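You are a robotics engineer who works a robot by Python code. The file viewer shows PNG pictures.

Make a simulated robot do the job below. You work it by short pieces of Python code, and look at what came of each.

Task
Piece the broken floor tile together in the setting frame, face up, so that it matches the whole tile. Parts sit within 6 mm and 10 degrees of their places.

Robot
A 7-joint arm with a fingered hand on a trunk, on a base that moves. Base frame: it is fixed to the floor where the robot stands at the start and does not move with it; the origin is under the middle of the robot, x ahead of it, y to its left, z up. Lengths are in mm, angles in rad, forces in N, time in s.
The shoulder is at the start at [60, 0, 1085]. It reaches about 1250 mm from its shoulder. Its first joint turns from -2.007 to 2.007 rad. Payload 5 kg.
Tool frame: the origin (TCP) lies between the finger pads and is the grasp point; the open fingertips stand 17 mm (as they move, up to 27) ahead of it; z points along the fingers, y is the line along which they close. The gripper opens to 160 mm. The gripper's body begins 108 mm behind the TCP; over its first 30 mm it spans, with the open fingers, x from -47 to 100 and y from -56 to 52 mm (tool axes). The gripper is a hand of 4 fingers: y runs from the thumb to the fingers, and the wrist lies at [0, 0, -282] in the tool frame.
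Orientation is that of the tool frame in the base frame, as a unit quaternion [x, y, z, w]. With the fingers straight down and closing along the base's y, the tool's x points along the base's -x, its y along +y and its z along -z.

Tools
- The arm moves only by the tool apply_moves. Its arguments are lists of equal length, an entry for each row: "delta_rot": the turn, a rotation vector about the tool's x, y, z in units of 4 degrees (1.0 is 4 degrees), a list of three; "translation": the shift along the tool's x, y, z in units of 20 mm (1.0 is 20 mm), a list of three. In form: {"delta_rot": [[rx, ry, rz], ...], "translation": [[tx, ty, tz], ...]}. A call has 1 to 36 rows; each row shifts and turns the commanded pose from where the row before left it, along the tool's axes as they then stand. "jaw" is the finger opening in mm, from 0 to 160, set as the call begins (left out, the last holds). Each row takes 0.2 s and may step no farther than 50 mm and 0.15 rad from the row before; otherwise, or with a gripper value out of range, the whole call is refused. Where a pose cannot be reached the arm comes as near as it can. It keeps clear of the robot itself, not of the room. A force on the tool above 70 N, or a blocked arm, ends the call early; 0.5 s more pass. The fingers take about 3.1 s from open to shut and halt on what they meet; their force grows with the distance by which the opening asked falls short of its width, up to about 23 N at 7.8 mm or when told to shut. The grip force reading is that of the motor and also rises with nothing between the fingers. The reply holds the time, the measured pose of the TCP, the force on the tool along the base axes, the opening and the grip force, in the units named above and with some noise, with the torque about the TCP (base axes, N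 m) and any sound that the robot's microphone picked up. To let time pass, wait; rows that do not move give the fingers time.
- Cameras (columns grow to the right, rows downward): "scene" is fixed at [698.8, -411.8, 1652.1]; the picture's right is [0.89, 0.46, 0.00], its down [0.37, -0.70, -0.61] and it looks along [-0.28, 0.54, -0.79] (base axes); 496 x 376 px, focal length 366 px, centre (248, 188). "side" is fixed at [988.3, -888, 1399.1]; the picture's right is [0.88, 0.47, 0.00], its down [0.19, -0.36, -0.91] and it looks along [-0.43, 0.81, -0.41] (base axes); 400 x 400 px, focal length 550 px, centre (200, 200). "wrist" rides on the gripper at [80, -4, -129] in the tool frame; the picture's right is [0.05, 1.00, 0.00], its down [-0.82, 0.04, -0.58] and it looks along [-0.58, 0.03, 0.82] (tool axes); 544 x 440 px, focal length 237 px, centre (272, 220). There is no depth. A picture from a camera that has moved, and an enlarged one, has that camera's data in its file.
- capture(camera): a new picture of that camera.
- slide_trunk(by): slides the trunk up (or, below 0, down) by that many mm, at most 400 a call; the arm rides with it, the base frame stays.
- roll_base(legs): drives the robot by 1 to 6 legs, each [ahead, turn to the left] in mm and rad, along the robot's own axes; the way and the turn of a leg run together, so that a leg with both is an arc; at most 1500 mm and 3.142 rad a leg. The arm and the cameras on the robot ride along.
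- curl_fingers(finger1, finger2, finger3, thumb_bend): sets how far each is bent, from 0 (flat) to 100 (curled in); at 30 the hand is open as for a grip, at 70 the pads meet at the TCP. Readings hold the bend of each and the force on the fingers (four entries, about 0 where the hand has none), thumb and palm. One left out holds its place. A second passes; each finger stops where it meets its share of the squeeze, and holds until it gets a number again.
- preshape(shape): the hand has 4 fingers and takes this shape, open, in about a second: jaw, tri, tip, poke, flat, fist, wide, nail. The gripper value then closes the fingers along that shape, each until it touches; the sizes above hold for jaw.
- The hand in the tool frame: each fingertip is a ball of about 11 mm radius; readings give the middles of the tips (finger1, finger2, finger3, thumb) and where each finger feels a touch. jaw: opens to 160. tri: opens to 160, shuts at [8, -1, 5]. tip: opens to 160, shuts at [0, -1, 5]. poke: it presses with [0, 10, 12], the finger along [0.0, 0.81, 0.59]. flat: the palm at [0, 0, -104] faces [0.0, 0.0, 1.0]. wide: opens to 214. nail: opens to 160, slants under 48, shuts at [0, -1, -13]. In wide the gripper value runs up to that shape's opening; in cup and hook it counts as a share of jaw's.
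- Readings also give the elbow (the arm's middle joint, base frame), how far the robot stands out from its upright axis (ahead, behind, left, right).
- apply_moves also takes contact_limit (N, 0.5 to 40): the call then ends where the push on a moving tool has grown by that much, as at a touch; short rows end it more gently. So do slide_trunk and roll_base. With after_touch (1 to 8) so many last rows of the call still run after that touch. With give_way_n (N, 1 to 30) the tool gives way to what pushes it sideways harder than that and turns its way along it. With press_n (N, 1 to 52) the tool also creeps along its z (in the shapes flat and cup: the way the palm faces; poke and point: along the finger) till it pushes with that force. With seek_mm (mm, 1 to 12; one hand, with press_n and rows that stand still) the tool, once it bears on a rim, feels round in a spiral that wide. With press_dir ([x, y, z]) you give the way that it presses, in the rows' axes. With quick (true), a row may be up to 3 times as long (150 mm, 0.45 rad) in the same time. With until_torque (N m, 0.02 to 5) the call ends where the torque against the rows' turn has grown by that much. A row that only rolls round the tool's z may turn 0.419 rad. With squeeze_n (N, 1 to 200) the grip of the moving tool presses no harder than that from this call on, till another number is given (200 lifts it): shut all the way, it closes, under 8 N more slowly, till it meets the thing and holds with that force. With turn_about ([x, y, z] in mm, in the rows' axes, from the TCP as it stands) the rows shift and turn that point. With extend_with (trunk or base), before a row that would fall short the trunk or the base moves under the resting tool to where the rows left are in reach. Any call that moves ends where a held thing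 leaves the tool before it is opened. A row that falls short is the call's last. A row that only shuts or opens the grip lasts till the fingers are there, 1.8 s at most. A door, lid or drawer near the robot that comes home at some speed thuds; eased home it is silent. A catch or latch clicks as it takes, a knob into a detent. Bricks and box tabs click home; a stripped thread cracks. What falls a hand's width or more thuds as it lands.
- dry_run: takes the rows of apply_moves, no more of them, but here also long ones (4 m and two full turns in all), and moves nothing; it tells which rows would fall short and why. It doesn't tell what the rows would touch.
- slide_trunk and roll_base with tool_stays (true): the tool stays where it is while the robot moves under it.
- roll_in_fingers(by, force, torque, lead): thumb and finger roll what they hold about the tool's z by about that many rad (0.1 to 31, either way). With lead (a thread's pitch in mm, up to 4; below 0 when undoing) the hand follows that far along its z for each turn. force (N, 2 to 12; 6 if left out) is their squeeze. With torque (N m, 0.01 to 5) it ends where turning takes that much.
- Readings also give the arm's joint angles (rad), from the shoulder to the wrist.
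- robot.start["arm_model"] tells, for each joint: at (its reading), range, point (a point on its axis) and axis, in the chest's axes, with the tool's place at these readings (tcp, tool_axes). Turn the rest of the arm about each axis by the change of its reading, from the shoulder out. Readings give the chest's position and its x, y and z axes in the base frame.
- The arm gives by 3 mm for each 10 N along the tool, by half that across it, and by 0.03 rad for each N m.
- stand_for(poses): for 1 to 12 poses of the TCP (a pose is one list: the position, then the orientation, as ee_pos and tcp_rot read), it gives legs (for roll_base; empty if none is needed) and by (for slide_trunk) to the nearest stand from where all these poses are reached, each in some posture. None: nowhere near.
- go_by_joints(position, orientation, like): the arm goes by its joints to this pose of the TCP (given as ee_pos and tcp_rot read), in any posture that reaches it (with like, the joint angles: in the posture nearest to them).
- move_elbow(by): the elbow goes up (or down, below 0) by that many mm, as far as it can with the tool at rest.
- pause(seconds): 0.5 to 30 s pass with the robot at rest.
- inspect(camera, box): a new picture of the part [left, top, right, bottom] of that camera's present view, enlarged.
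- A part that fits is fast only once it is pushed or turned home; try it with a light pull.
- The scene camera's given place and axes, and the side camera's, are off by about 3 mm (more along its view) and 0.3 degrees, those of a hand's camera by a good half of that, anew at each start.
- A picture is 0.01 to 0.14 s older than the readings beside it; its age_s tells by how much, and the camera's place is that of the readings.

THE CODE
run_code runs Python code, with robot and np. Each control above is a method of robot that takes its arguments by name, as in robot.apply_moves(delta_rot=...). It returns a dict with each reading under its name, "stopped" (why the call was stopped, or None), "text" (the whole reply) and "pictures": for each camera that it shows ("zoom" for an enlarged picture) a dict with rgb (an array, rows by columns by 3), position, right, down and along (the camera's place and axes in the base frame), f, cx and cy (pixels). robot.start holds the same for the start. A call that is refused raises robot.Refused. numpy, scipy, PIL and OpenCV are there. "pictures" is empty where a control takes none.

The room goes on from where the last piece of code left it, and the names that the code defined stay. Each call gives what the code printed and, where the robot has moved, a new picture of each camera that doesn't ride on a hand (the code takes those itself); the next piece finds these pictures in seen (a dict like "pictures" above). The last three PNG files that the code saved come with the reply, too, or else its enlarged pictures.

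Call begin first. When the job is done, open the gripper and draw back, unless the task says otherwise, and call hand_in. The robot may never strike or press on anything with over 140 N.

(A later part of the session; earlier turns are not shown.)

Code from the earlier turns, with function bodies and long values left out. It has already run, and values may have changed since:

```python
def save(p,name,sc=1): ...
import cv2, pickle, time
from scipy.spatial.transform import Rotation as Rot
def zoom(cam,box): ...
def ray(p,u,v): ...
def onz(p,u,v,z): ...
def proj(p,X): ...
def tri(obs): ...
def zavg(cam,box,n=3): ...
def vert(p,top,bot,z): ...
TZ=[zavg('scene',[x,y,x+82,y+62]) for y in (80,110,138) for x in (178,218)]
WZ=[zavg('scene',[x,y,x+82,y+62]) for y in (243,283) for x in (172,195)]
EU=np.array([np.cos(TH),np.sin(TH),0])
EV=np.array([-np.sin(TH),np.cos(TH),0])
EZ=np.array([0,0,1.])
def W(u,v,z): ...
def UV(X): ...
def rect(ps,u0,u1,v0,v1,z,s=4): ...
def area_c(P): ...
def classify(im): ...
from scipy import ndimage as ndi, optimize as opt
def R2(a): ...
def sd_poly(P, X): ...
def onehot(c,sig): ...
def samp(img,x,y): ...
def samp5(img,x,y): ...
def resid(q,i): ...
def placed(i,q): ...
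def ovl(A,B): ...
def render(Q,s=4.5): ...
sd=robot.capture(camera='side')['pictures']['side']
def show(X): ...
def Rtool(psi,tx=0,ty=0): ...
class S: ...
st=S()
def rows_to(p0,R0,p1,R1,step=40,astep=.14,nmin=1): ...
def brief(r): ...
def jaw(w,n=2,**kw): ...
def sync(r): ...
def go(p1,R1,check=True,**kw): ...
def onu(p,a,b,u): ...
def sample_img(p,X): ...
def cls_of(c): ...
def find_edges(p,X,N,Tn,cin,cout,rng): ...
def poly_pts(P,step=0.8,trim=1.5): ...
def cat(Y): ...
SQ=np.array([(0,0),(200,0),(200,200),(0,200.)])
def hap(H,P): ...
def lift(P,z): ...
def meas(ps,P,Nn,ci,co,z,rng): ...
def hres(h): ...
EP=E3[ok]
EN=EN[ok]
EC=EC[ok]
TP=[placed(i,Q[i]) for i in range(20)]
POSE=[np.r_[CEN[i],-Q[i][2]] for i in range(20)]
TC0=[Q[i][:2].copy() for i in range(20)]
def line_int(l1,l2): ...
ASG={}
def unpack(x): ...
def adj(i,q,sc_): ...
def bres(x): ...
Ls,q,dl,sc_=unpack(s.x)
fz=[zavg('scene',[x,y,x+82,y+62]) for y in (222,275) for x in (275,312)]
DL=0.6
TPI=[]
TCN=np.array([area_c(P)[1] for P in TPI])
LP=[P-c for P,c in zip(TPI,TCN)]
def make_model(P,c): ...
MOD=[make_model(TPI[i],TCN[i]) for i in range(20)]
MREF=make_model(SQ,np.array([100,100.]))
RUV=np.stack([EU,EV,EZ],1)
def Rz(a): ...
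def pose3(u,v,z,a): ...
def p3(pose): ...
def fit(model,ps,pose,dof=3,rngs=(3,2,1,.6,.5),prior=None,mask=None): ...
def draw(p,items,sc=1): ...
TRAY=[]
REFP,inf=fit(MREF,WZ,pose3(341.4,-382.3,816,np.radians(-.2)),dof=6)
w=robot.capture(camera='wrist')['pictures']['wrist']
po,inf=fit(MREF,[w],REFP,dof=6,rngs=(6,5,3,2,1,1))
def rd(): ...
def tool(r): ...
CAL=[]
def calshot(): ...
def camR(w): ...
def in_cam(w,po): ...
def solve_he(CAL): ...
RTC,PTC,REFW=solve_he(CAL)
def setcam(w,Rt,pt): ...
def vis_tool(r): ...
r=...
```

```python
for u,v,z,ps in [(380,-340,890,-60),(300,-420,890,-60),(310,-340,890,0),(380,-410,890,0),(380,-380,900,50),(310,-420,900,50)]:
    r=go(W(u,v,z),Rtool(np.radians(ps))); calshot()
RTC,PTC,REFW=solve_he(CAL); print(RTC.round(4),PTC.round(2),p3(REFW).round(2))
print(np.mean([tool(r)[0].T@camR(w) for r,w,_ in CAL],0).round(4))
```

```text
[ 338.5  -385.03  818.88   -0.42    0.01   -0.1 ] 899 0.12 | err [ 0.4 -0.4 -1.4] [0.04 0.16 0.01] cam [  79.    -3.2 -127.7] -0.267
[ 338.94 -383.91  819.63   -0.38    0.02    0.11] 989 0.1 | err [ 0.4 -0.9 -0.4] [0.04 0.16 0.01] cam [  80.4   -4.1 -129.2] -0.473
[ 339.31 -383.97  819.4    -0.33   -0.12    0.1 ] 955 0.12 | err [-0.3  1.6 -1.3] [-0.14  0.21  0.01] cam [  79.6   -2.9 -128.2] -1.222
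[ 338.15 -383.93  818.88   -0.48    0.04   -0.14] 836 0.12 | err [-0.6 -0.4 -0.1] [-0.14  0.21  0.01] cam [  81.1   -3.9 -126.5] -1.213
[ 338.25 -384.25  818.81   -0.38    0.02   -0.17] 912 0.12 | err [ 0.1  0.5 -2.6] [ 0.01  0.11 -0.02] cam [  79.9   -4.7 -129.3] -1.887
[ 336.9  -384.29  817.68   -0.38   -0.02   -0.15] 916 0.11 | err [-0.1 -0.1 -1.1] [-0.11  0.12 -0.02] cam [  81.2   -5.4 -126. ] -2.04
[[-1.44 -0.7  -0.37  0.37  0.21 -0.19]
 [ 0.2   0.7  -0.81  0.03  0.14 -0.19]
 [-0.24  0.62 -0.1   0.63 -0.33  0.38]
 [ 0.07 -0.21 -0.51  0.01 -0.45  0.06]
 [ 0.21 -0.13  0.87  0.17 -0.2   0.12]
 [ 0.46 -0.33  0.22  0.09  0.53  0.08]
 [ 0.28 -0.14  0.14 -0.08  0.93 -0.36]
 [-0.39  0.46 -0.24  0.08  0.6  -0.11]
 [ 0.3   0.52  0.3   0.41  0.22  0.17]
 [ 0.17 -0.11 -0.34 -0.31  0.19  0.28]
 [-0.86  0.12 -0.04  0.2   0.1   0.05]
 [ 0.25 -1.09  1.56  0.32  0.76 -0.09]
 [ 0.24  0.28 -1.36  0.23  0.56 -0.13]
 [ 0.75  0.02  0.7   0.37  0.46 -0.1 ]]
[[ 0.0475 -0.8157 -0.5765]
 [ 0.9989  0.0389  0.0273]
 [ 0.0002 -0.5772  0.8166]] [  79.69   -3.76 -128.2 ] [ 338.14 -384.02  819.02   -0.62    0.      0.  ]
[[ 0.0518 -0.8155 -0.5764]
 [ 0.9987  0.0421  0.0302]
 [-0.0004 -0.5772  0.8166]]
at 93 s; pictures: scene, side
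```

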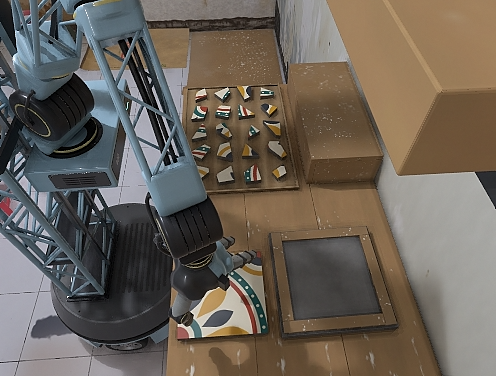

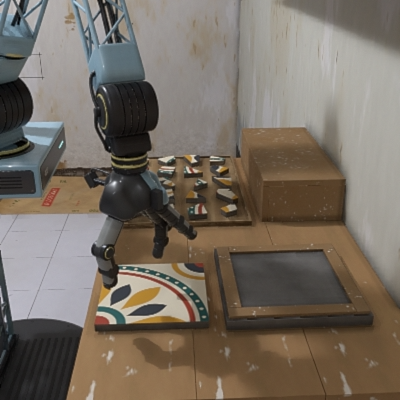

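```python
Rg=np.mean([tool(r)[0].T@camR(w) for r,w,_ in CAL],0); U_,_,V_=np.linalg.svd(Rg+RTC); RTC=U_@V_
def closest(P,c):
    A=P;B=np.roll(P,-1,0);d=B-A;L=np.linalg.norm(d,axis=1);t=np.clip(((c-A)*d).sum(1)/L**2,0,1);Y=A+t[:,None]*d
    D=np.linalg.norm(Y-c,axis=1);k=D.argmin(); return Y[k],D[k],k,min(t[k],1-t[k])*L[k]
def ball_hit(P,o,d,r):
    s=90.
    for _ in range(60):
        Y,D,k,m=closest(P,o+d*s)
        if D-r<.01: break
        s-=D-r
    return s,Y,(o+d*s-Y)/D,k,m
def grasp_eval(P,th,s):
    y=np.array([np.cos(th),np.sin(th)]);x=np.array([-y[1],y[0]]);o=x*s
    sf,Yf,nf,kf,mf=ball_hit(P,o,y,11); stt,Yt,nt,kt,mt=ball_hit(P,o,-y,12.5)
    l=(Yf-Yt);wd=np.linalg.norm(l);l/=wd
    ang=np.degrees(max(np.arccos(np.clip(l@nf,-1,1)),np.arccos(np.clip(-l@nt,-1,1))))
    return dict(th=th,s=s,ang=ang,com=abs(l[0]*Yf[1]-l[1]*Yf[0]),skew=np.degrees(np.arccos(np.clip(l@y,-1,1))),margin=min(mf,mt),w=sf+stt-23.5,mid=o+y*((sf-11)-(stt-12.5))/2,bf=o+y*sf,bt=o-y*stt,edges=(kf,kt))
GR=[]
for i in range(20):
    gs=[grasp_eval(LP[i],np.radians(a),s) for a in range(0,360,3) for s in np.arange(-12,12.1,1.5)]
    gs=[g for g in gs if g['margin']>3.5 and g['com']<6 and g['ang']<36]
    for g in gs: g['cost']=g['ang']+1.5*g['com']+g['skew']*.7+max(0,8-g['margin'])*2
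    gs.sort(key=lambda g:g['cost']); GR.append(gs); seen_=set();out=[]
    for g in gs:
        k=tuple(sorted(g['edges']))
        if k not in seen_: seen_.add(k); out.append(f"th{np.degrees(g['th'])%180:.0f} ang{g['ang']:.0f} com{g['com']:.1f} m{g['margin']:.0f} w{g['w']:.0f}")
    print(i,' | '.join(out))
```

```text
0 th69 ang4 com0.5 m10 w37 | th135 ang7 com0.1 m11 w37 | th99 ang31 com4.6 m6 w33
1 th12 ang14 com0.3 m22 w38 | th84 ang13 com1.0 m8 w49
2 th168 ang12 com0.7 m28 w39 | th90 ang17 com0.3 m9 w64
3 th135 ang7 com0.1 m8 w46 | th48 ang22 com0.4 m19 w34 | th174 ang33 com0.3 m12 w38
4 th0 ang0 com0.0 m25 w41 | th99 ang9 com0.0 m15 w60
5 th3 ang3 com0.4 m19 w51 | th93 ang4 com0.7 m23 w43
6 th51 ang25 com0.1 m17 w36 | th99 ang29 com0.6 m13 w38
7 th81 ang13 com0.6 m8 w50 | th174 ang17 com0.3 m19 w33 | th123 ang34 com1.0 m8 w39
8 th159 ang17 com0.3 m16 w30 | th114 ang28 com2.4 m7 w34 | th63 ang28 com1.0 m5 w60
9 th15 ang15 com0.1 m14 w32 | th99 ang9 com1.4 m5 w69 | th165 ang17 com5.1 m4 w38 | th63 ang35 com6.0 m7 w43
10 th15 ang21 com0.4 m13 w23 | th63 ang28 com2.1 m8 w25
11 th90 ang17 com0.3 m17 w36 | th171 ang18 com3.7 m7 w66 | th132 ang26 com2.4 m8 w41
12 th3 ang3 com1.1 m8 w54 | th84 ang13 com0.6 m21 w36 | th39 ang35 com3.8 m8 w40
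13 th108 ang11 com0.5 m19 w40 | th12 ang14 com0.4 m10 w59 | th150 ang33 com4.4 m8 w42
14 th3 ang26 com0.6 m14 w32 | th132 ang27 com0.7 m12 w33
15 th84 ang11 com0.7 m23 w33 | th165 ang24 com3.6 m7 w70 | th6 ang31 com4.1 m8 w71 | th126 ang34 com5.6 m5 w43 | th42 ang36 com4.8 m5 w46
16 th105 ang15 com0.3 m25 w35 | th12 ang14 com0.3 m7 w75 | th57 ang33 com5.9 m6 w45 | th141 ang29 com6.0 m4 w50
17 th72 ang4 com0.4 m10 w48 | th171 ang13 com0.3 m17 w42 | th36 ang33 com0.3 m8 w46
18 th93 ang3 com0.5 m12 w43 | th18 ang18 com0.5 m14 w48 | th63 ang32 com4.6 m7 w40
19 th6 ang5 com0.6 m11 w29 | th81 ang13 com0.8 m8 w38 | th39 ang30 com4.7 m5 w27
at 93 s; pictures: none, as the robot has not moved
```

```python
def wshot(zooms=(),full=True):
    out=[]
    if full: out.append(robot.capture(camera='wrist')['pictures']['wrist'])
    for b in zooms: out.append(zoom('wrist',b))
    return [setcam(w,st.R,st.p+[0,0,-1.2]) for w in out]
FV=[]
for u,v,z,ps in [(598,-365,900,-60),(598,-365,900,0),(598,-365,900,80),(598,-365,900,-150)]:
    if ps==-150: go(W(u,v,z),Rtool(np.radians(-30)))
    r=go(W(u,v,z),Rtool(np.radians(ps)),hold=2); print(brief(r),r['joint angles'],r['elbow'])
    FV.append(wshot([[0,0,272,220],[272,0,544,220],[136,90,408,310]]))
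save(np.vstack([np.hstack([FV[0][0]['rgb'],FV[1][0]['rgb']]),np.hstack([FV[2][0]['rgb'],FV[3][0]['rgb']])]),'a.png')
save(rect(FV[1][1:],470,730,-495,-235,833,4),'b.png')
```

```text
uvz [ 598.  -363.8  899.7] psi -60.1 tilt 0.3 F [0.5, -0.4, 0.2] open 97.5 gf 0.1 stop None [-0.005, 0.845, -0.826, 1.6, 0.709, 1.018, 0.012] [323.9, 165.6, 1398.3]
uvz [ 598.4 -363.6  899.1] psi 0.4 tilt 0.1 F [0.1, 0.8, -0.1] open 97.5 gf 0.1 stop None [0.126, 0.763, -0.604, 1.597, 0.506, 0.942, -0.904] [320.2, 115.5, 1421.2]
uvz [ 598.  -365.3  898. ] psi 80.1 tilt 0.1 F [-0.9, -1.1, 0.1] open 97.5 gf 0.1 stop None [0.346, 0.695, -0.269, 1.599, 0.225, 0.878, -2.089] [319.6, 46.2, 1440.5]
uvz [ 599.  -364.6  898.3] psi -150.3 tilt 0.2 F [0.1, 0.1, -1.5] open 97.5 gf 0.1 stop None [-0.148, 1.011, -1.124, 1.599, 0.974, 1.176, 1.429] [328.6, 233.8, 1333.1]
at 108 s; pictures: scene, side, a.png, b.png
```

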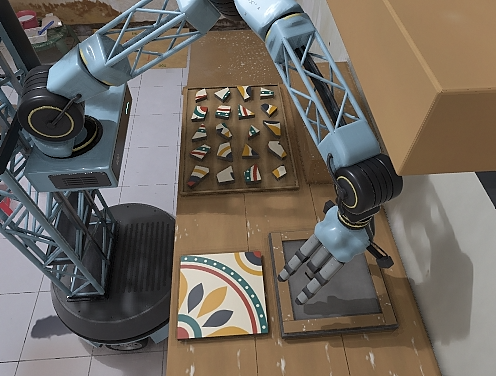

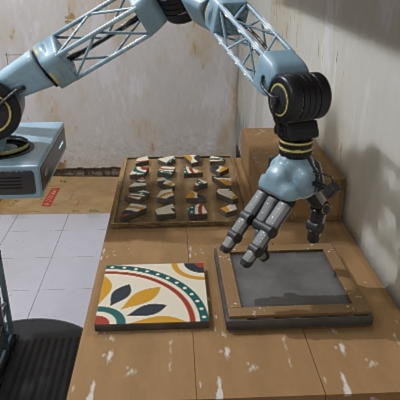

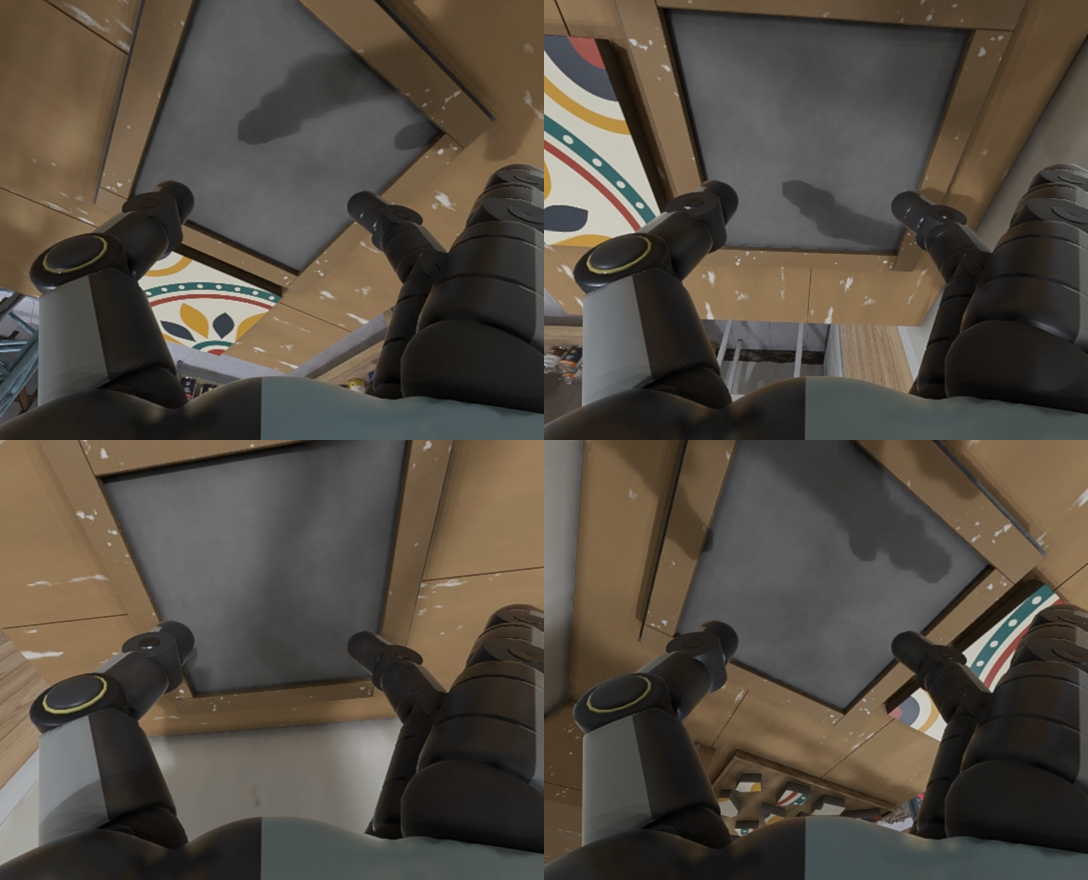

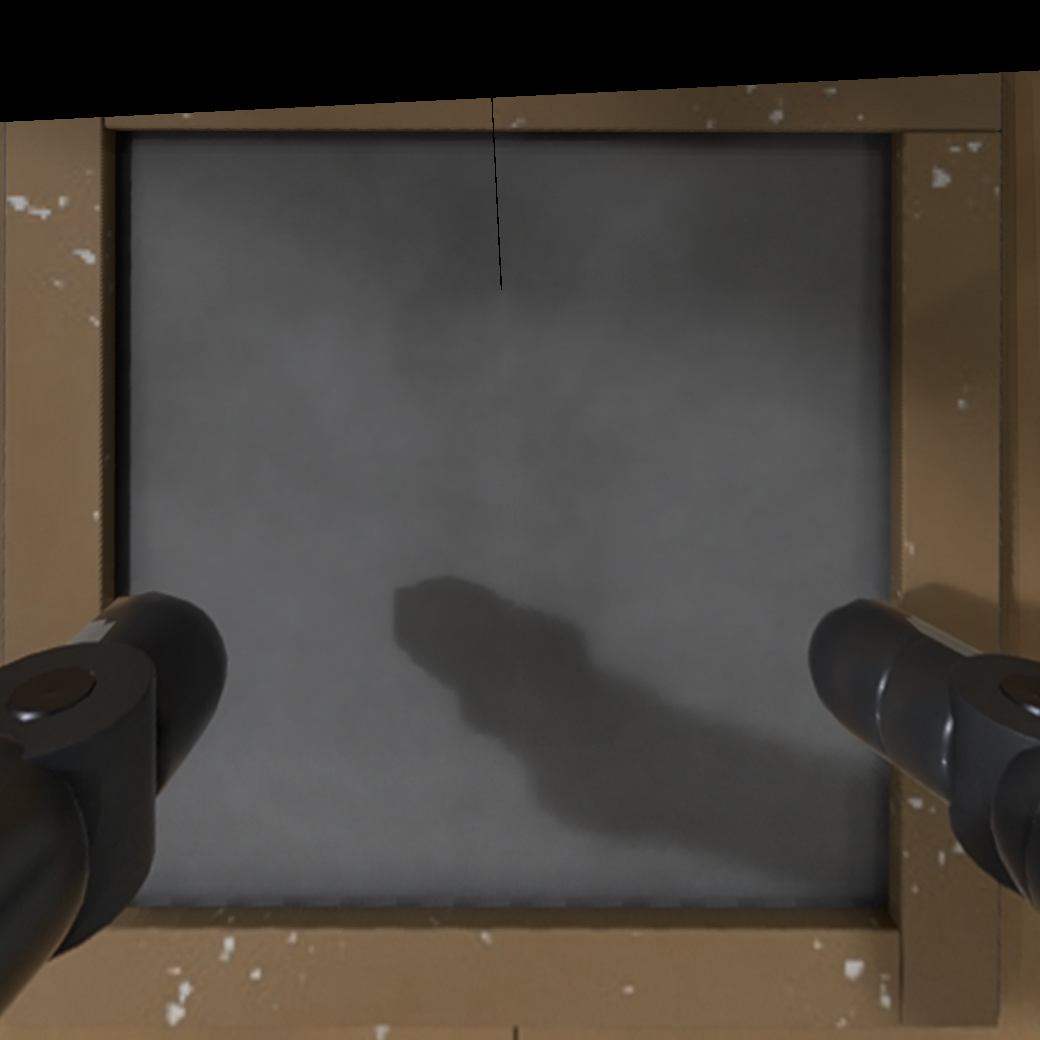

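```python
lib2=r'''
LIP=6.0; FH=100.25
def to_frame(p,FRp):
    R,t=FRp; q=dict(p); q['position']=R.T@(np.asarray(p['position'])-t)
    for k in ('right','down','along'): q[k]=R.T@np.asarray(p[k])
    return q
def rectF(ps,x0,x1,y0,y1,z,s=4,ret_w=False):
    xs=x0+(np.arange(int(round((x1-x0)*s)))+.5)/s; ys=y1-(np.arange(int(round((y1-y0)*s)))+.5)/s
    U,V=np.meshgrid(xs,ys); X=np.stack([U,V,0*U+z],-1); acc=np.zeros(U.shape+(3,));wt=np.zeros(U.shape)
    for p in ps:
        P=(proj(p,X)-.5).astype(np.float32); h,w=p['rgb'].shape[:2]
        im=cv2.remap(p['rgb'],P[...,0],P[...,1],cv2.INTER_CUBIC,borderMode=cv2.BORDER_REPLICATE)
        m=np.clip(np.minimum(np.minimum(P[...,0],w-1-P[...,0]),np.minimum(P[...,1],h-1-P[...,1])),0,30)*(p['f']/200)**3*((X-p['position'])@p['along']>0)
        acc+=im*m[...,None];wt+=m
    im=(acc/np.maximum(wt,1e-6)[...,None]).astype(np.uint8)
    return (im,wt) if ret_w else im
def wood_edges(p,X,N,Tn,rng):
    dist=np.median(np.linalg.norm(X-p['position'],axis=1)); px=dist/p['f']
    dt=max(px*0.4,0.08); sig=max(px*0.9,0.25); side=max(2.6*sig,0.9)
    m=int(np.ceil((rng+side)/dt))+1; t=np.arange(-m,m+1)*dt
    S=X[:,None,None]+t[None,:,None,None]*N[:,None,None]+np.linspace(-1.5,1.5,5)[None,None,:,None]*Tn[:,None,None]
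    v,ok=sample_img(p,S); v=v.mean(2); ok=ok.all((1,2))&((X-p['position'])@p['along']>0); s=v[...,0]-v[...,2]
    g=-ndi.gaussian_filter1d(s,sig/dt,axis=1,order=1)*sig/dt*2.5; k=int(round(side/dt))
    good=np.zeros(g.shape,bool); good[:,k:-k]=(s[:,:-2*k]>14)&(np.abs(s[:,2*k:])<11)&(v[:,2*k:,0]<125)
    pk=np.zeros(g.shape,bool); pk[:,1:-1]=(g[:,1:-1]>=g[:,:-2])&(g[:,1:-1]>g[:,2:])
    sc=np.where(pk&good&(np.abs(t)<=rng)&(g>0),g/(1+(t/rng)**2),0)
    j=np.clip(sc.argmax(1),1,len(t)-2); ii=np.arange(len(X)); g0,g1,g2=g[ii,j-1],g[ii,j],g[ii,j+1]
    off=t[j]+dt*np.clip(.5*(g0-g2)/np.minimum(g0-2*g1+g2,-1e-6),-1,1)
    return off,ok&(sc.max(1)>0)&(g1>9)
FSQ=np.array([(-1,-1),(1,-1),(1,1),(-1,1)])*FH+100
fb,fn,fe=poly_pts(FSQ,3,5)
def frame_edge_obs(p,rng):
    inside=((p['position'][:2]-fb)*fn).sum(1)<0
    X=np.c_[fb,np.where(inside,0,LIP)]; N=np.c_[-fn,0*fe]; Tn=np.cross([0,0,1],N)
    o,ok=wood_edges(p,X,N,Tn,rng); return X,N,Tn,o,ok
'''
exec(lib2)
FRS=(RUV@Rz(np.radians(.4)),W(598.9,-364.0,824)); FRS=(FRS[0],FRS[1]-FRS[0]@[100,100,0])
def rep(ps,rng):
    O=[frame_edge_obs(p,rng) for p in ps]; o=np.concatenate([a[3][a[4]] for a in O]); e=np.concatenate([fe[a[4]] for a in O]); X=np.vstack([a[0][a[4]] for a in O]); out=[]
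    for k in range(4):
        m=e==k
        if m.sum()>5:
            s_=X[m,k%2]-100; c=np.polyfit(s_,o[m],1); g=np.abs(o[m]-np.polyval(c,s_))<.4; c=np.polyfit(s_[g],o[m][g],1); out.append((k,int(m.sum()),X[m,2][0],round(c[1],2),round(c[0]*100,2),round(np.std(o[m][g]-np.polyval(c,s_[g])),2)))
    return np.array(out)
print(rep([to_frame(p,FRS) for p in fz],2))
FRW=(RUV@Rz(np.radians(0)),W(595.5,-366.5,826.5)); FRW=(FRW[0],FRW[1]-FRW[0]@[100,100,0])
for v in FV: print(rep([to_frame(p,FRW) for p in v[1:]],3))
```

```text
[[  0.    96.     6.    -0.46   0.12   0.01]
 [  1.    71.     0.    -1.17  -0.07   0.02]
 [  2.   101.     0.    -0.68  -0.16   0.02]
 [  3.    70.     6.     0.2    0.05   0.03]]
[[ 0.   61.    0.   -1.53  0.79  0.05]
 [ 1.   45.    0.   -0.75  0.58  0.06]
 [ 2.   69.    0.    1.38 -0.42  0.04]]
[[ 0.   63.    0.   -1.23 -0.21  0.06]
 [ 1.   75.    0.   -0.21 -0.32  0.03]
 [ 2.   51.    0.    0.89  0.36  0.04]
 [ 3.   58.    0.    0.16  0.22  0.04]]
[[ 0.   50.    0.   -1.04  0.45  0.03]
 [ 1.    8.    0.   -0.78  0.43  0.07]
 [ 2.   74.    0.    0.27 -0.26  0.03]
 [ 3.   32.    0.   -0.18 -0.41  0.05]]
[[ 0.   43.    0.   -1.18  0.98  0.04]
 [ 1.   69.    0.    0.04  0.89  0.02]
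 [ 2.   36.    0.    0.21 -0.68  0.08]
 [ 3.   24.    0.   -0.79 -1.05  0.04]]
at 108 s; pictures: none, as the robot has not moved
```

```python
lib3=r'''
FH=100.6
FSQ=np.array([(-1,-1),(1,-1),(1,1),(-1,1)])*FH+100
fb,fn,fe=poly_pts(FSQ,3,5)
def white(im):
    im=im.astype(np.float32); b=im[...,2]; bg=cv2.medianBlur(im[...,2].astype(np.uint8),31).astype(np.float32)
    return cv2.GaussianBlur(np.clip((b-bg)/(bg+15),0,2),(0,0),1.3)
def speck_obs(ps,rng):
    out=[]; m=int(np.ceil(rng*4))+1
    for c,tp in SPK:
        X=np.r_[c,LIP]; h=tp.shape[0]/8
        best=[p for p in ps if (X-p['position'])@p['along']>50 and (lambda P:8<P[0]<p['rgb'].shape[1]-8 and 8<P[1]<p['rgb'].shape[0]-8)(proj(p,X))]
        if not best: continue
        p=max(best,key=lambda p:p['f']); e=h+m/4
        im=white(rectF([p],c[0]-e,c[0]+e,c[1]-e,c[1]+e,LIP)); s=cv2.matchTemplate(im,tp,cv2.TM_CCOEFF_NORMED)
        j,i=np.unravel_index(s.argmax(),s.shape)
        if s.max()<.8 or min(i,j)==0 or max(i,j)==s.shape[0]-1: continue
        di=.5*(s[j,i-1]-s[j,i+1])/(s[j,i-1]-2*s[j,i]+s[j,i+1]); dj=.5*(s[j-1,i]-s[j+1,i])/(s[j-1,i]-2*s[j,i]+s[j+1,i])
        out.append((X,np.array([(i+di-m)/4,-(j+dj-m)/4]),s.max()))
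    return out
def hidden(p,X,objs,margin=1.0):
    """True where the sight line from X to the camera passes a shard (poly,(R,t))"""
    hid=np.zeros(len(X),bool)
    for poly,(R,t) in objs:
        Xl=(X-t)@R; cl=(p['position']-t)@R; d=cl-Xl
        for z in (0,-2,-4,-6,-8,-10,-12,-14):
            s=(z-Xl[:,2])/d[:,2]; Y=Xl[:,:2]+d[:,:2]*s[:,None]
            hid|=(s>-.002)&(sd_poly(poly,Y)<margin)
    return hid
def move_cam(p,D,d):
    q=dict(p); q['position']=D@p['position']+d
    for k in ('right','down','along'): q[k]=D@p[k]
    return q
def locate(ps,placed,held=None,rngs=(3,2,1,.6,.5),prior=(2,2,1.5,.003,.003,.005),wshard=.5,verbose=False):
    """ps in frame coords; shifts all of them rigidly to agree with frame edges, specks and placed shards"""
    Wp=np.diag(1/np.array(prior,float)**2); tot=np.zeros(6); Dt=np.eye(3); dt_=np.zeros(3)
    ho=[(LP[held[0]],held[1])] if held is not None else []
    objs=[(LP[i],po) for i,po in placed.items()]+ho
    c0=np.mean([p['position'] for p in ps],0) if ps[0]['position'][2]<450 else np.array([100,100,0.])
    for it,rng in enumerate(rngs):
        J=[];b=[];w0=[];kind=[]
        def add(p,X,N,Tn,o,ok,wt,kd):
            m=np.cross(X-p['position'],Tn); m/=np.linalg.norm(m,axis=1)[:,None]
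            J.append(np.c_[m,np.cross(X-c0,m)][ok]); b.append((o*(m*N).sum(1))[ok]); w0.append(np.full(ok.sum(),wt)); kind.append(np.full(ok.sum(),kd))
        for p in ps:
            X,N,Tn,o,ok=frame_edge_obs(p,max(rng,.8)); ok&=~hidden(p,X,objs,2.); add(p,X,N,Tn,o,ok,1.,-1)
            for i,(R,t) in placed.items():
                M=MOD[i]; sl=slice(0,None,3); X=np.c_[M['P'][sl],0*M['P'][sl,0]]@R.T+t; N=np.c_[M['N'][sl],0*M['P'][sl,0]]@R.T; Tn=np.cross(R[:,2],N)
                P=proj(p,X); ins=(P[:,0]>0)&(P[:,0]<p['rgb'].shape[1])&(P[:,1]>0)&(P[:,1]<p['rgb'].shape[0])
                if ins.sum()<5: continue
                o,ok,g=find_edges(p,X,N,Tn,M['ci'][sl],M['co'][sl],rng); ok&=~hidden(p,X,ho,1.5)
                if rng>1.1: ok&=M['e'][sl]<0
                add(p,X,N,Tn,o,ok,wshard,i)
        if SPK and it in (0,1,len(rngs)-1):
            for X,o,s in speck_obs(ps,max(rng,1.2)):
                if hidden(ps[0],X[None],objs,4.)[0]: continue
                for N,Tn,oo in (([1.,0,0],[0,1.,0],o[0]),([0,1.,0],[-1.,0,0],o[1])): add(ps[0],X[None],np.array([N]),np.array([Tn]),np.array([oo]),np.array([True]),5.,-2)
        J=np.vstack(J);b=np.concatenate(b);w0=np.concatenate(w0);kind=np.concatenate(kind); d=np.zeros(6)
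        for c in np.geomspace(rng*.8,max(rng*.15,.15),6):
            wt=w0/(1+((b-J@d)/c)**2)**2/.4**2
            A=(J*wt[:,None]).T@J+Wp; d=np.linalg.solve(A,(J*wt[:,None]).T@b-Wp@tot)
        tot+=d; D=Rot.from_rotvec(-d[3:]).as_matrix(); dd=c0-D@(c0+d[:3]); ps=[move_cam(p,D,dd) for p in ps]; Dt=D@Dt; dt_=D@dt_+dd
    res=b-J@d; inl=np.abs(res)<.35
    inf=dict(D=Dt,d=dt_,n=(int((inl&(kind==-1)).sum()),int((inl&(kind==-2)).sum()//2),int((inl&(kind>=0)).sum())),rms=round(float(res[inl].std()),2),out=round(1-inl.mean(),2),sd=np.sqrt(np.diag(np.linalg.inv(A))))
    return ps,inf
'''
exec(lib3); SPK=[]
FRS=(RUV@Rz(np.radians(.45)),W(599.3,-364.5,825.6)); FRS=(FRS[0],FRS[1]-FRS[0]@[100,100,0])
ps,inf=locate([to_frame(p,FRS) for p in fz],{},prior=(3,3,3,.005,.005,.01)); print(inf); print(rep(ps,1))
def upd(FRp,inf): R=FRp[0]@inf['D'].T; return (R,FRp[1]-R@inf['d'])
FRS=upd(FRS,inf); print(p3((FRS[0],FRS[1]+FRS[0]@[100,100,0])))
FT=rectF(ps,-35,235,-35,235,LIP); wh=white(FT); 
xs=-35+(np.arange(1080)+.5)/4; X_,Y_=np.meshgrid(xs,xs[::-1]); ring=np.maximum(abs(X_-100),abs(Y_-100)); band=(ring>104.5)&(ring<121)
en=cv2.GaussianBlur(wh*band,(0,0),5); vis=FT.copy()
while len(SPK)<32:
    j,i=np.unravel_index(en.argmax(),en.shape)
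    if en[j,i]<.05: break
    SPK.append((np.array([-35+i/4,235-j/4]),wh[j-14:j+14,i-14:i+14].copy())); cv2.circle(en,(int(i),int(j)),24,0,-1); cv2.rectangle(vis,(i-14,j-14),(i+14,j+14),(0,255,0),1)
print(len(SPK)); save(vis,'a.png')
for v in FV:
    ps,inf=locate([to_frame(p,FRW) for p in v],{}); F_=upd(FRW,inf); print(p3((F_[0],F_[1]+F_[0]@[100,100,0])).round(2),inf['n'],inf['rms'],inf['out'],np.round([o[1] for o in speck_obs(ps,1.5)],2).std(0))
```

```text
{'D': array([[ 0.99999798, -0.00043986,  0.00196206],
       [ 0.00043373,  0.99999502,  0.00312497],
       [-0.00196343, -0.00312412,  0.99999319]]), 'd': array([-0.04064872, -0.33837624,  1.43668336]), 'n': (339, 0, 0), 'rms': 0.02, 'out': np.float64(0.0), 'sd': array([0.10819997, 0.16656697, 0.41490919, 0.00110862, 0.00150311, 0.00053761])}
[[  0.    96.     6.    -0.     0.01   0.01]
 [  1.    71.     0.     0.     0.     0.02]
 [  2.   102.     0.     0.    -0.02   0.02]
 [  3.    70.     6.     0.01   0.04   0.03]]
[ 599.3844407  -364.20096611  824.67316713    0.42497355   -0.11108681   -0.17987662]
32
[ 595.98 -368.08  826.21    0.28    0.2     0.12] (289, 20, 0) 0.15 0.12 [0.10070253 0.09365362]
[ 595.61 -367.72  826.09   -0.21   -0.03    0.1 ] (426, 17, 0) 0.13 0.04 [0.18417063 0.15186371]
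[ 595.87 -367.24  826.92    0.19    0.09    0.05] (298, 20, 0) 0.16 0.09 [0.07175479 0.05127377]
[ 595.09 -367.36  826.83    0.54    0.14   -0.1 ] (322, 18, 0) 0.16 0.09 [0.04293262 0.03399346]
at 108 s; pictures: a.png
```

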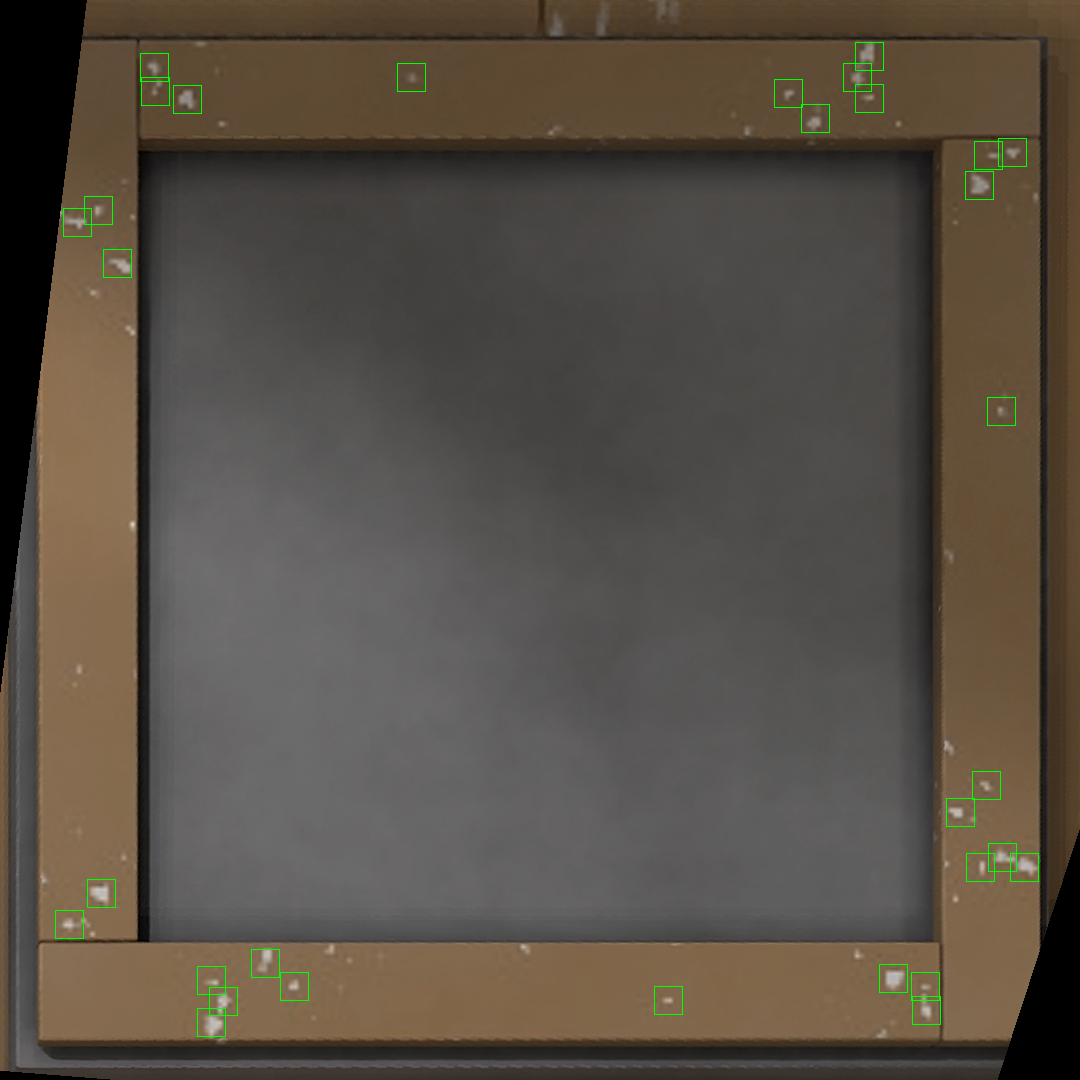

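```python
FRW=(RUV@Rz(np.radians(.2)),W(595.6,-367.6,826.5)); FRW=(FRW[0],FRW[1]-FRW[0]@[100,100,0])
for v in FV[1:3]:
    ps,inf=locate([to_frame(p,FRW) for p in v],{})
    for p in ps: print(p['f'],p['cx'],p['cy']); print(rep([p],1))
    print(np.round([np.r_[o[0][:2],o[1]] for o in speck_obs(ps,1.5)],2))
```

```text
236.8 272.0 220.0
[[ 0.   64.    0.   -0.39  0.19  0.17]
 [ 1.   51.    0.   -0.2   0.05  0.13]
 [ 2.   58.    0.   -0.04 -0.    0.05]
 [ 3.   20.    0.   -0.34  0.1   0.12]]
473.6 544.0 440.0
[[ 2.   30.    0.   -0.07 -0.11  0.02]
 [ 3.   38.    0.    0.16 -0.19  0.04]]
473.6 0.0 440.0
[[ 1.   39.    0.    0.05  0.01  0.02]
 [ 2.   33.    0.   -0.07  0.07  0.04]]
473.6 272.0 260.0
[[ 0.   64.    0.    0.12  0.22  0.06]
 [ 1.   37.    0.    0.08 -0.05  0.04]
 [ 3.   22.    0.    0.18 -0.2   0.03]]
[[188.25  -9.5   -0.04  -0.07]
 [209.75 188.75   0.02  -0.23]
 [ 20.75 -15.25   0.03  -0.43]
 [215.5   20.75  -0.64  -0.4 ]
 [196.5  -17.5   -0.    -0.04]
 [-15.75 179.5   -0.38  -0.4 ]
 [218.   197.     0.04  -0.22]
 [ 17.75 -20.5    0.01  -0.47]
 [ -5.75 169.25  -0.32  -0.48]
 [-10.5  182.5   -0.41  -0.36]
 [ 38.5  -11.5    0.04  -0.41]
 [ 31.25  -5.75   0.01  -0.48]
 [168.75 205.5   -0.03  -0.25]
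 [210.    18.25  -0.04  -0.06]
 [215.25 132.25  -0.01  -0.24]
 [205.    32.    -0.04  -0.16]
 [182.25 210.5    0.04  -0.21]
 [212.   196.25   0.    -0.2 ]
 [ 17.75 -10.     0.    -0.47]
 [132.   -15.     0.04  -0.18]
 [196.25 -11.5   -0.02  -0.02]]
236.8 272.0 220.0
[[ 0.   40.    0.   -0.07 -0.15  0.12]
 [ 1.   49.    0.   -0.17  0.07  0.17]
 [ 2.   45.    0.   -0.48  0.05  0.11]
 [ 3.   32.    0.   -0.16 -0.04  0.03]]
473.6 544.0 440.0
[[ 0.   35.    0.    0.36  0.04  0.03]
 [ 3.   36.    0.   -0.11 -0.04  0.06]]
473.6 0.0 440.0
[[ 2.   46.    0.    0.01  0.    0.03]]
473.6 272.0 260.0
[[ 0.   16.    0.    0.36  0.08  0.02]
 [ 1.    8.    0.    0.19  0.03  0.07]
 [ 2.   29.    0.    0.02  0.05  0.03]]
[[188.25  -9.5    0.02   0.08]
 [209.75 188.75   0.12  -0.09]
 [ -9.75  11.75   0.16  -0.05]
 [ 11.75 210.25   0.07   0.01]
 [ 20.75 -15.25   0.15  -0.01]
 [215.5   20.75  -0.02   0.04]
 [196.5  -17.5    0.1    0.06]
 [218.   197.     0.05  -0.06]
 [ 17.75 -20.5    0.14  -0.03]
 [ 38.5  -11.5    0.16   0.01]
 [ 31.25  -5.75   0.14   0.01]
 [211.5   38.75   0.01  -0.01]
 [221.    18.25   0.04   0.05]
 [210.    18.25   0.05   0.03]
 [215.25 132.25  -0.1   -0.04]
 [205.    32.    -0.     0.05]
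 [ 67.75 215.75   0.11  -0.  ]
 [212.   196.25  -0.02  -0.08]
 [ 17.75 -10.     0.13  -0.  ]
 [196.25 -11.5    0.06   0.1 ]]
at 108 s; pictures: none, as the robot has not moved
```

```python
exec(lib3.replace("np.array([True]),5.,-2)","np.array([True]),14.,-2)").replace("add(p,X,N,Tn,o,ok,1.,-1)","add(p,X,N,Tn,o,ok,.5,-1)"))
ZB=[[0,0,272,220],[272,0,544,220],[136,150,408,370]]
def toolF(p):
    Rc=np.stack([p['right'],p['down'],p['along']],1); Rt=Rc@RTC.T; return Rt,p['position']-Rt@PTC
def lookF(placed={},held=None,zb=ZB):
    v=wshot(zb,full=False); return locate([to_frame(p,FRW) for p in v],placed,held)
r=go(W(598,-365,870),Rtool(np.radians(-30)),hold=1); jaw(42,5)
r=go(W(598,-365,850),st.R,hold=2); ps,inf=lookF(); print(toolF(ps[0])[1].round(2),inf['n'],inf['rms'],inf['out'],r['fingertips'])
for k in range(8):
    r=go(st.p-[0,0,1],st.R,check=False,hold=3); ps,inf=lookF(); print(st.p[2],toolF(ps[0])[1].round(2),r['force'],r['finger forces'],r['fingertips'][1],r['fingertips'][3])
    if r['force'][2]>3.5: break
print(r['text'])
c=proj(sd,st.p+[0,0,-5]); save(zoom('side',[c[0]-33,c[1]-40,c[0]+33,c[1]+26]),'a.png',2)
r=go(st.p+[0,0,25],st.R,check=False)
```

```text
[102.13 103.18  22.37] (116, 18, 0) 0.18 0.08 [[30.5, 124.9, -14.5], [0.0, 31.8, 5.4], [-29.5, 125.1, -14.9], [-0.4, -33.8, 4.6]]
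849.0 [102.15 103.25  21.54] [0.7, 0.3, 0.3] [0.0, 0.0, 0.1, 0.0, 0.0, 0.1] [0.0, 31.8, 5.4] [-0.4, -33.8, 4.6]
848.0 [101.19 103.29  20.4 ] [0.7, -0.5, -0.4] [0.1, 0.0, 0.0, 0.1, 0.1, 0.0] [0.0, 31.8, 5.4] [-0.4, -33.8, 4.6]
847.0 [101.44 103.2   19.06] [0.2, 0.2, -0.3] [0.1, 0.0, 0.0, 0.0, 0.0, 0.0] [0.0, 31.8, 5.4] [-0.4, -33.8, 4.6]
846.0 [101.67 103.04  18.33] [0.7, -0.3, 0.0] [0.0, 0.0, 0.0, 0.1, 0.0, 0.1] [0.0, 31.8, 5.4] [-0.4, -33.8, 4.6]
845.0 [101.84 102.96  17.16] [0.5, -0.2, 0.2] [0.1, 0.0, 0.0, 0.1, 0.0, 0.0] [0.0, 31.8, 5.4] [-0.4, -33.8, 4.6]
844.0 [101.94 102.93  15.98] [-0.2, -0.2, 0.7] [0.1, 0.0, 0.0, 0.1, 0.0, 0.1] [0.0, 31.8, 5.4] [-0.4, -33.8, 4.6]
843.0 [102.02 102.89  15.  ] [-0.7, 0.1, 0.8] [0.0, 0.1, 0.0, 0.0, 0.3, 0.0] [0.0, 31.8, 5.4] [-0.4, -33.8, 4.6]
842.0 [101.99 102.89  14.9 ] [-0.3, 0.1, 3.5] [0.0, 1.1, 0.0, 0.0, 1.6, 0.0] [0.0, 31.8, 5.4] [-0.4, -33.8, 4.6]
time_s: 121.7
ee_pos: [701.3, 2.4, 841.7]
tcp_rot: [0.699, 0.715, -0.001, 0.0]
force: [-0.3, 0.1, 3.5]
mean force: [-0.65, 0.11, 2.98]
wrist_torque: [0.0, 0.01, 0.01]
opening: 43.0
gripper_force: 0.1
shape: tip
bend: [1.0, 60.0, 1.0, 59.0]
finger forces: [0.0, 1.1, 0.0, 0.0, 1.6, 0.0]
fingertips: [[30.5, 124.9, -14.5], [0.0, 31.8, 5.4], [-29.5, 125.1, -14.9], [-0.4, -33.8, 4.6]]
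touch: [-, [0.1, 29.6, 18.6], -, [1.1, -37.2, 19.1]]
joint angles: [0.077, 0.869, -0.681, 1.611, 0.656, 0.906, -0.469]
elbow: [346.7, 147.3, 1382.9]
joints allow a turn about the tool's z of: [3.84, -3.142]
trunk travel left (down, up): [-440.0, 550.0]
robot x, y, heading: [-76.3, -47.5, 0.557]
stands out: [827.0, 310.0, 350.0, 474.0]
chest position: [-76.1, -47.2, 1084.9]
chest axes: [[0.8489, 0.5285, 0.0], [-0.5285, 0.8489, 0.0], [0.0, 0.0, 1.0]]
at 123 s; pictures: scene, side, a.png
```

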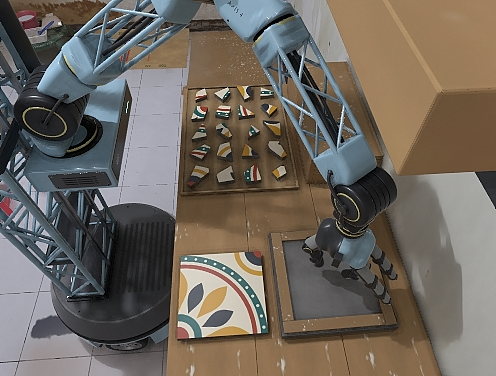

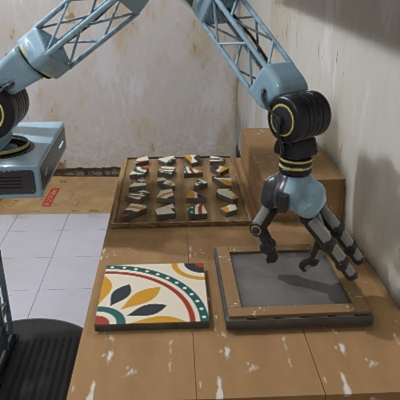

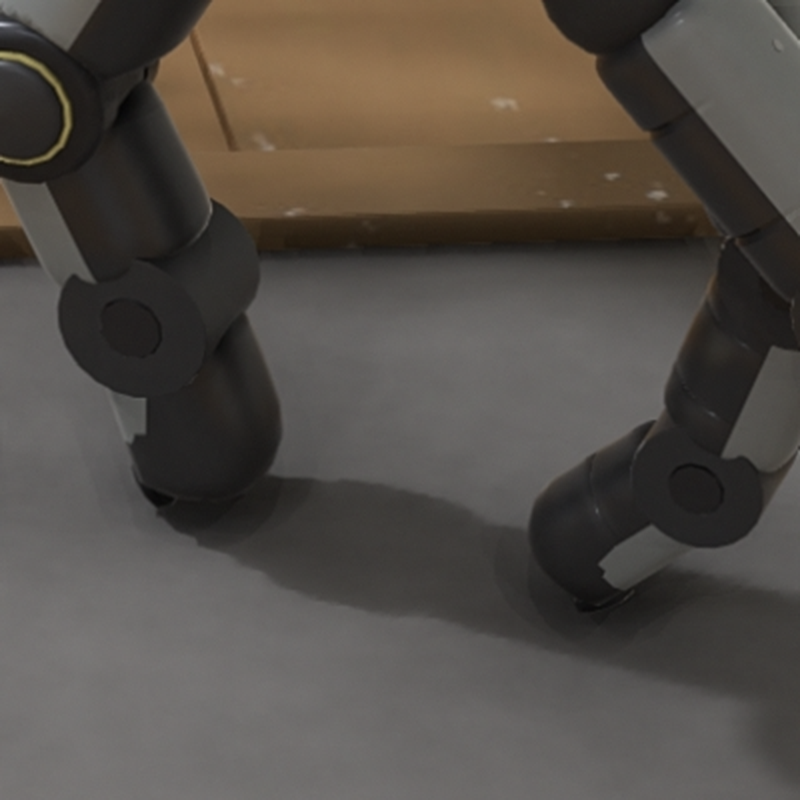

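```python
PTC=np.array([79.69,-3.76,-124.5]); FRW=(FRW[0],FRW[1]-[0,0,3.9]); REFW=(REFW[0],REFW[1]-[0,0,3.7])
NAIL=18.8
go(W(598,-365,940),st.R); go(W(430,-150,940),Rtool(np.radians(90)))
TW={}; 
for u,v in [(400,10),(400,160),(400,300)]:
    r=go(W(u,v,915),Rtool(np.radians(90)),hold=2); print(brief(r),r['joint angles'])
    ps=wshot([[0,0,272,220],[272,0,544,220],[136,0,408,220]],full=False)
    for i in range(20):
        P=proj(ps[2],TRAY[i][1]); 
        if not(-230<P[0]<780 and 40<P[1]<380): continue
        po,inf=fit(MOD[i],ps,(TRAY[i][0],TRAY[i][1]+W(-3,-2,-1)),dof=6,rngs=(7,6,4,3,2,1,.6,.5),prior=[10,10,3,.002,.002,.1])
        print(i,(p3(po)-p3(TRAY[i]))[:4].round(1),inf['n'],round(inf['rms'],2),inf['sd'][:3].round(2))
        if inf['n']>150 and (i not in TW or inf['n']>TW[i][1]): TW[i]=(po,inf['n'])
w=wshot()[0]; save(draw(w,[(LP[i],TW[i][0],(255,0,255)) for i in TW],2),'a.png')
```

```text
uvz [399.8  10.  914.7] psi 90.1 tilt 0.4 F [0.0, -0.3, 1.7] open 42.8 gf 0.0 stop None [-0.257, 0.218, -0.257, 2.372, 0.094, 0.557, -1.639]
9 [ 0.4 -5.4  1.4 -0.4] 421 0.09 [0.05 0.18 0.26]
13 [ 0.1 -4.4  0.7 -0.3] 758 0.07 [0.02 0.06 0.17]
17 [-0.5 -3.7  0.8 -0.4] 524 0.06 [0.05 0.03 0.16]
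uvz [399.3 162.7 916.2] psi 90.0 tilt 0.4 F [0.5, 0.4, -0.1] open 42.8 gf 0.1 stop None [-0.524, 0.257, -0.182, 2.3, 0.073, 0.588, -1.279]
1 [ 0.4 -9.5 -1.3 -0.4] 315 0.06 [0.08 0.25 0.31]
5 [-0.  -8.9 -1.5 -0.2] 920 0.09 [0.02 0.08 0.17]
9 [-0.4 -8.3 -1.7 -0.2] 677 0.07 [0.04 0.03 0.17]
13 [-0.6 -7.6 -2.2 -0.2] 649 0.08 [0.08 0.06 0.21]
14 [-0.8 -8.1 -3.1 -0.3] 529 0.08 [0.21 0.05 0.3 ]
17 [-1.1 -6.6 -2.  -0.3] 237 0.05 [0.19 0.19 0.3 ]
18 [-1.2 -7.8 -3.3 -0.1] 445 0.11 [0.35 0.17 0.36]
uvz [402.  301.3 913. ] psi 90.0 tilt 0.4 F [0.4, 0.8, 0.8] open 42.8 gf 0.1 stop None [-0.648, 0.358, -0.044, 2.14, 0.014, 0.644, -0.969]
1 [ -1.3 -10.    0.4  -0.4] 637 0.07 [0.02 0.05 0.18]
5 [-1.7 -9.4  0.1 -0.2] 938 0.11 [0.05 0.03 0.17]
6 [ -0.7 -10.4  -2.7  -1. ] 357 0.11 [0.23 0.05 0.39]
9 [-1.9 -9.  -0.6  0. ] 380 0.05 [0.14 0.13 0.27]
14 [ -1.  -11.1  -3.7   0.1] 190 0.1 [0.75 0.48 0.74]
at 131 s; pictures: scene, side, a.png
```

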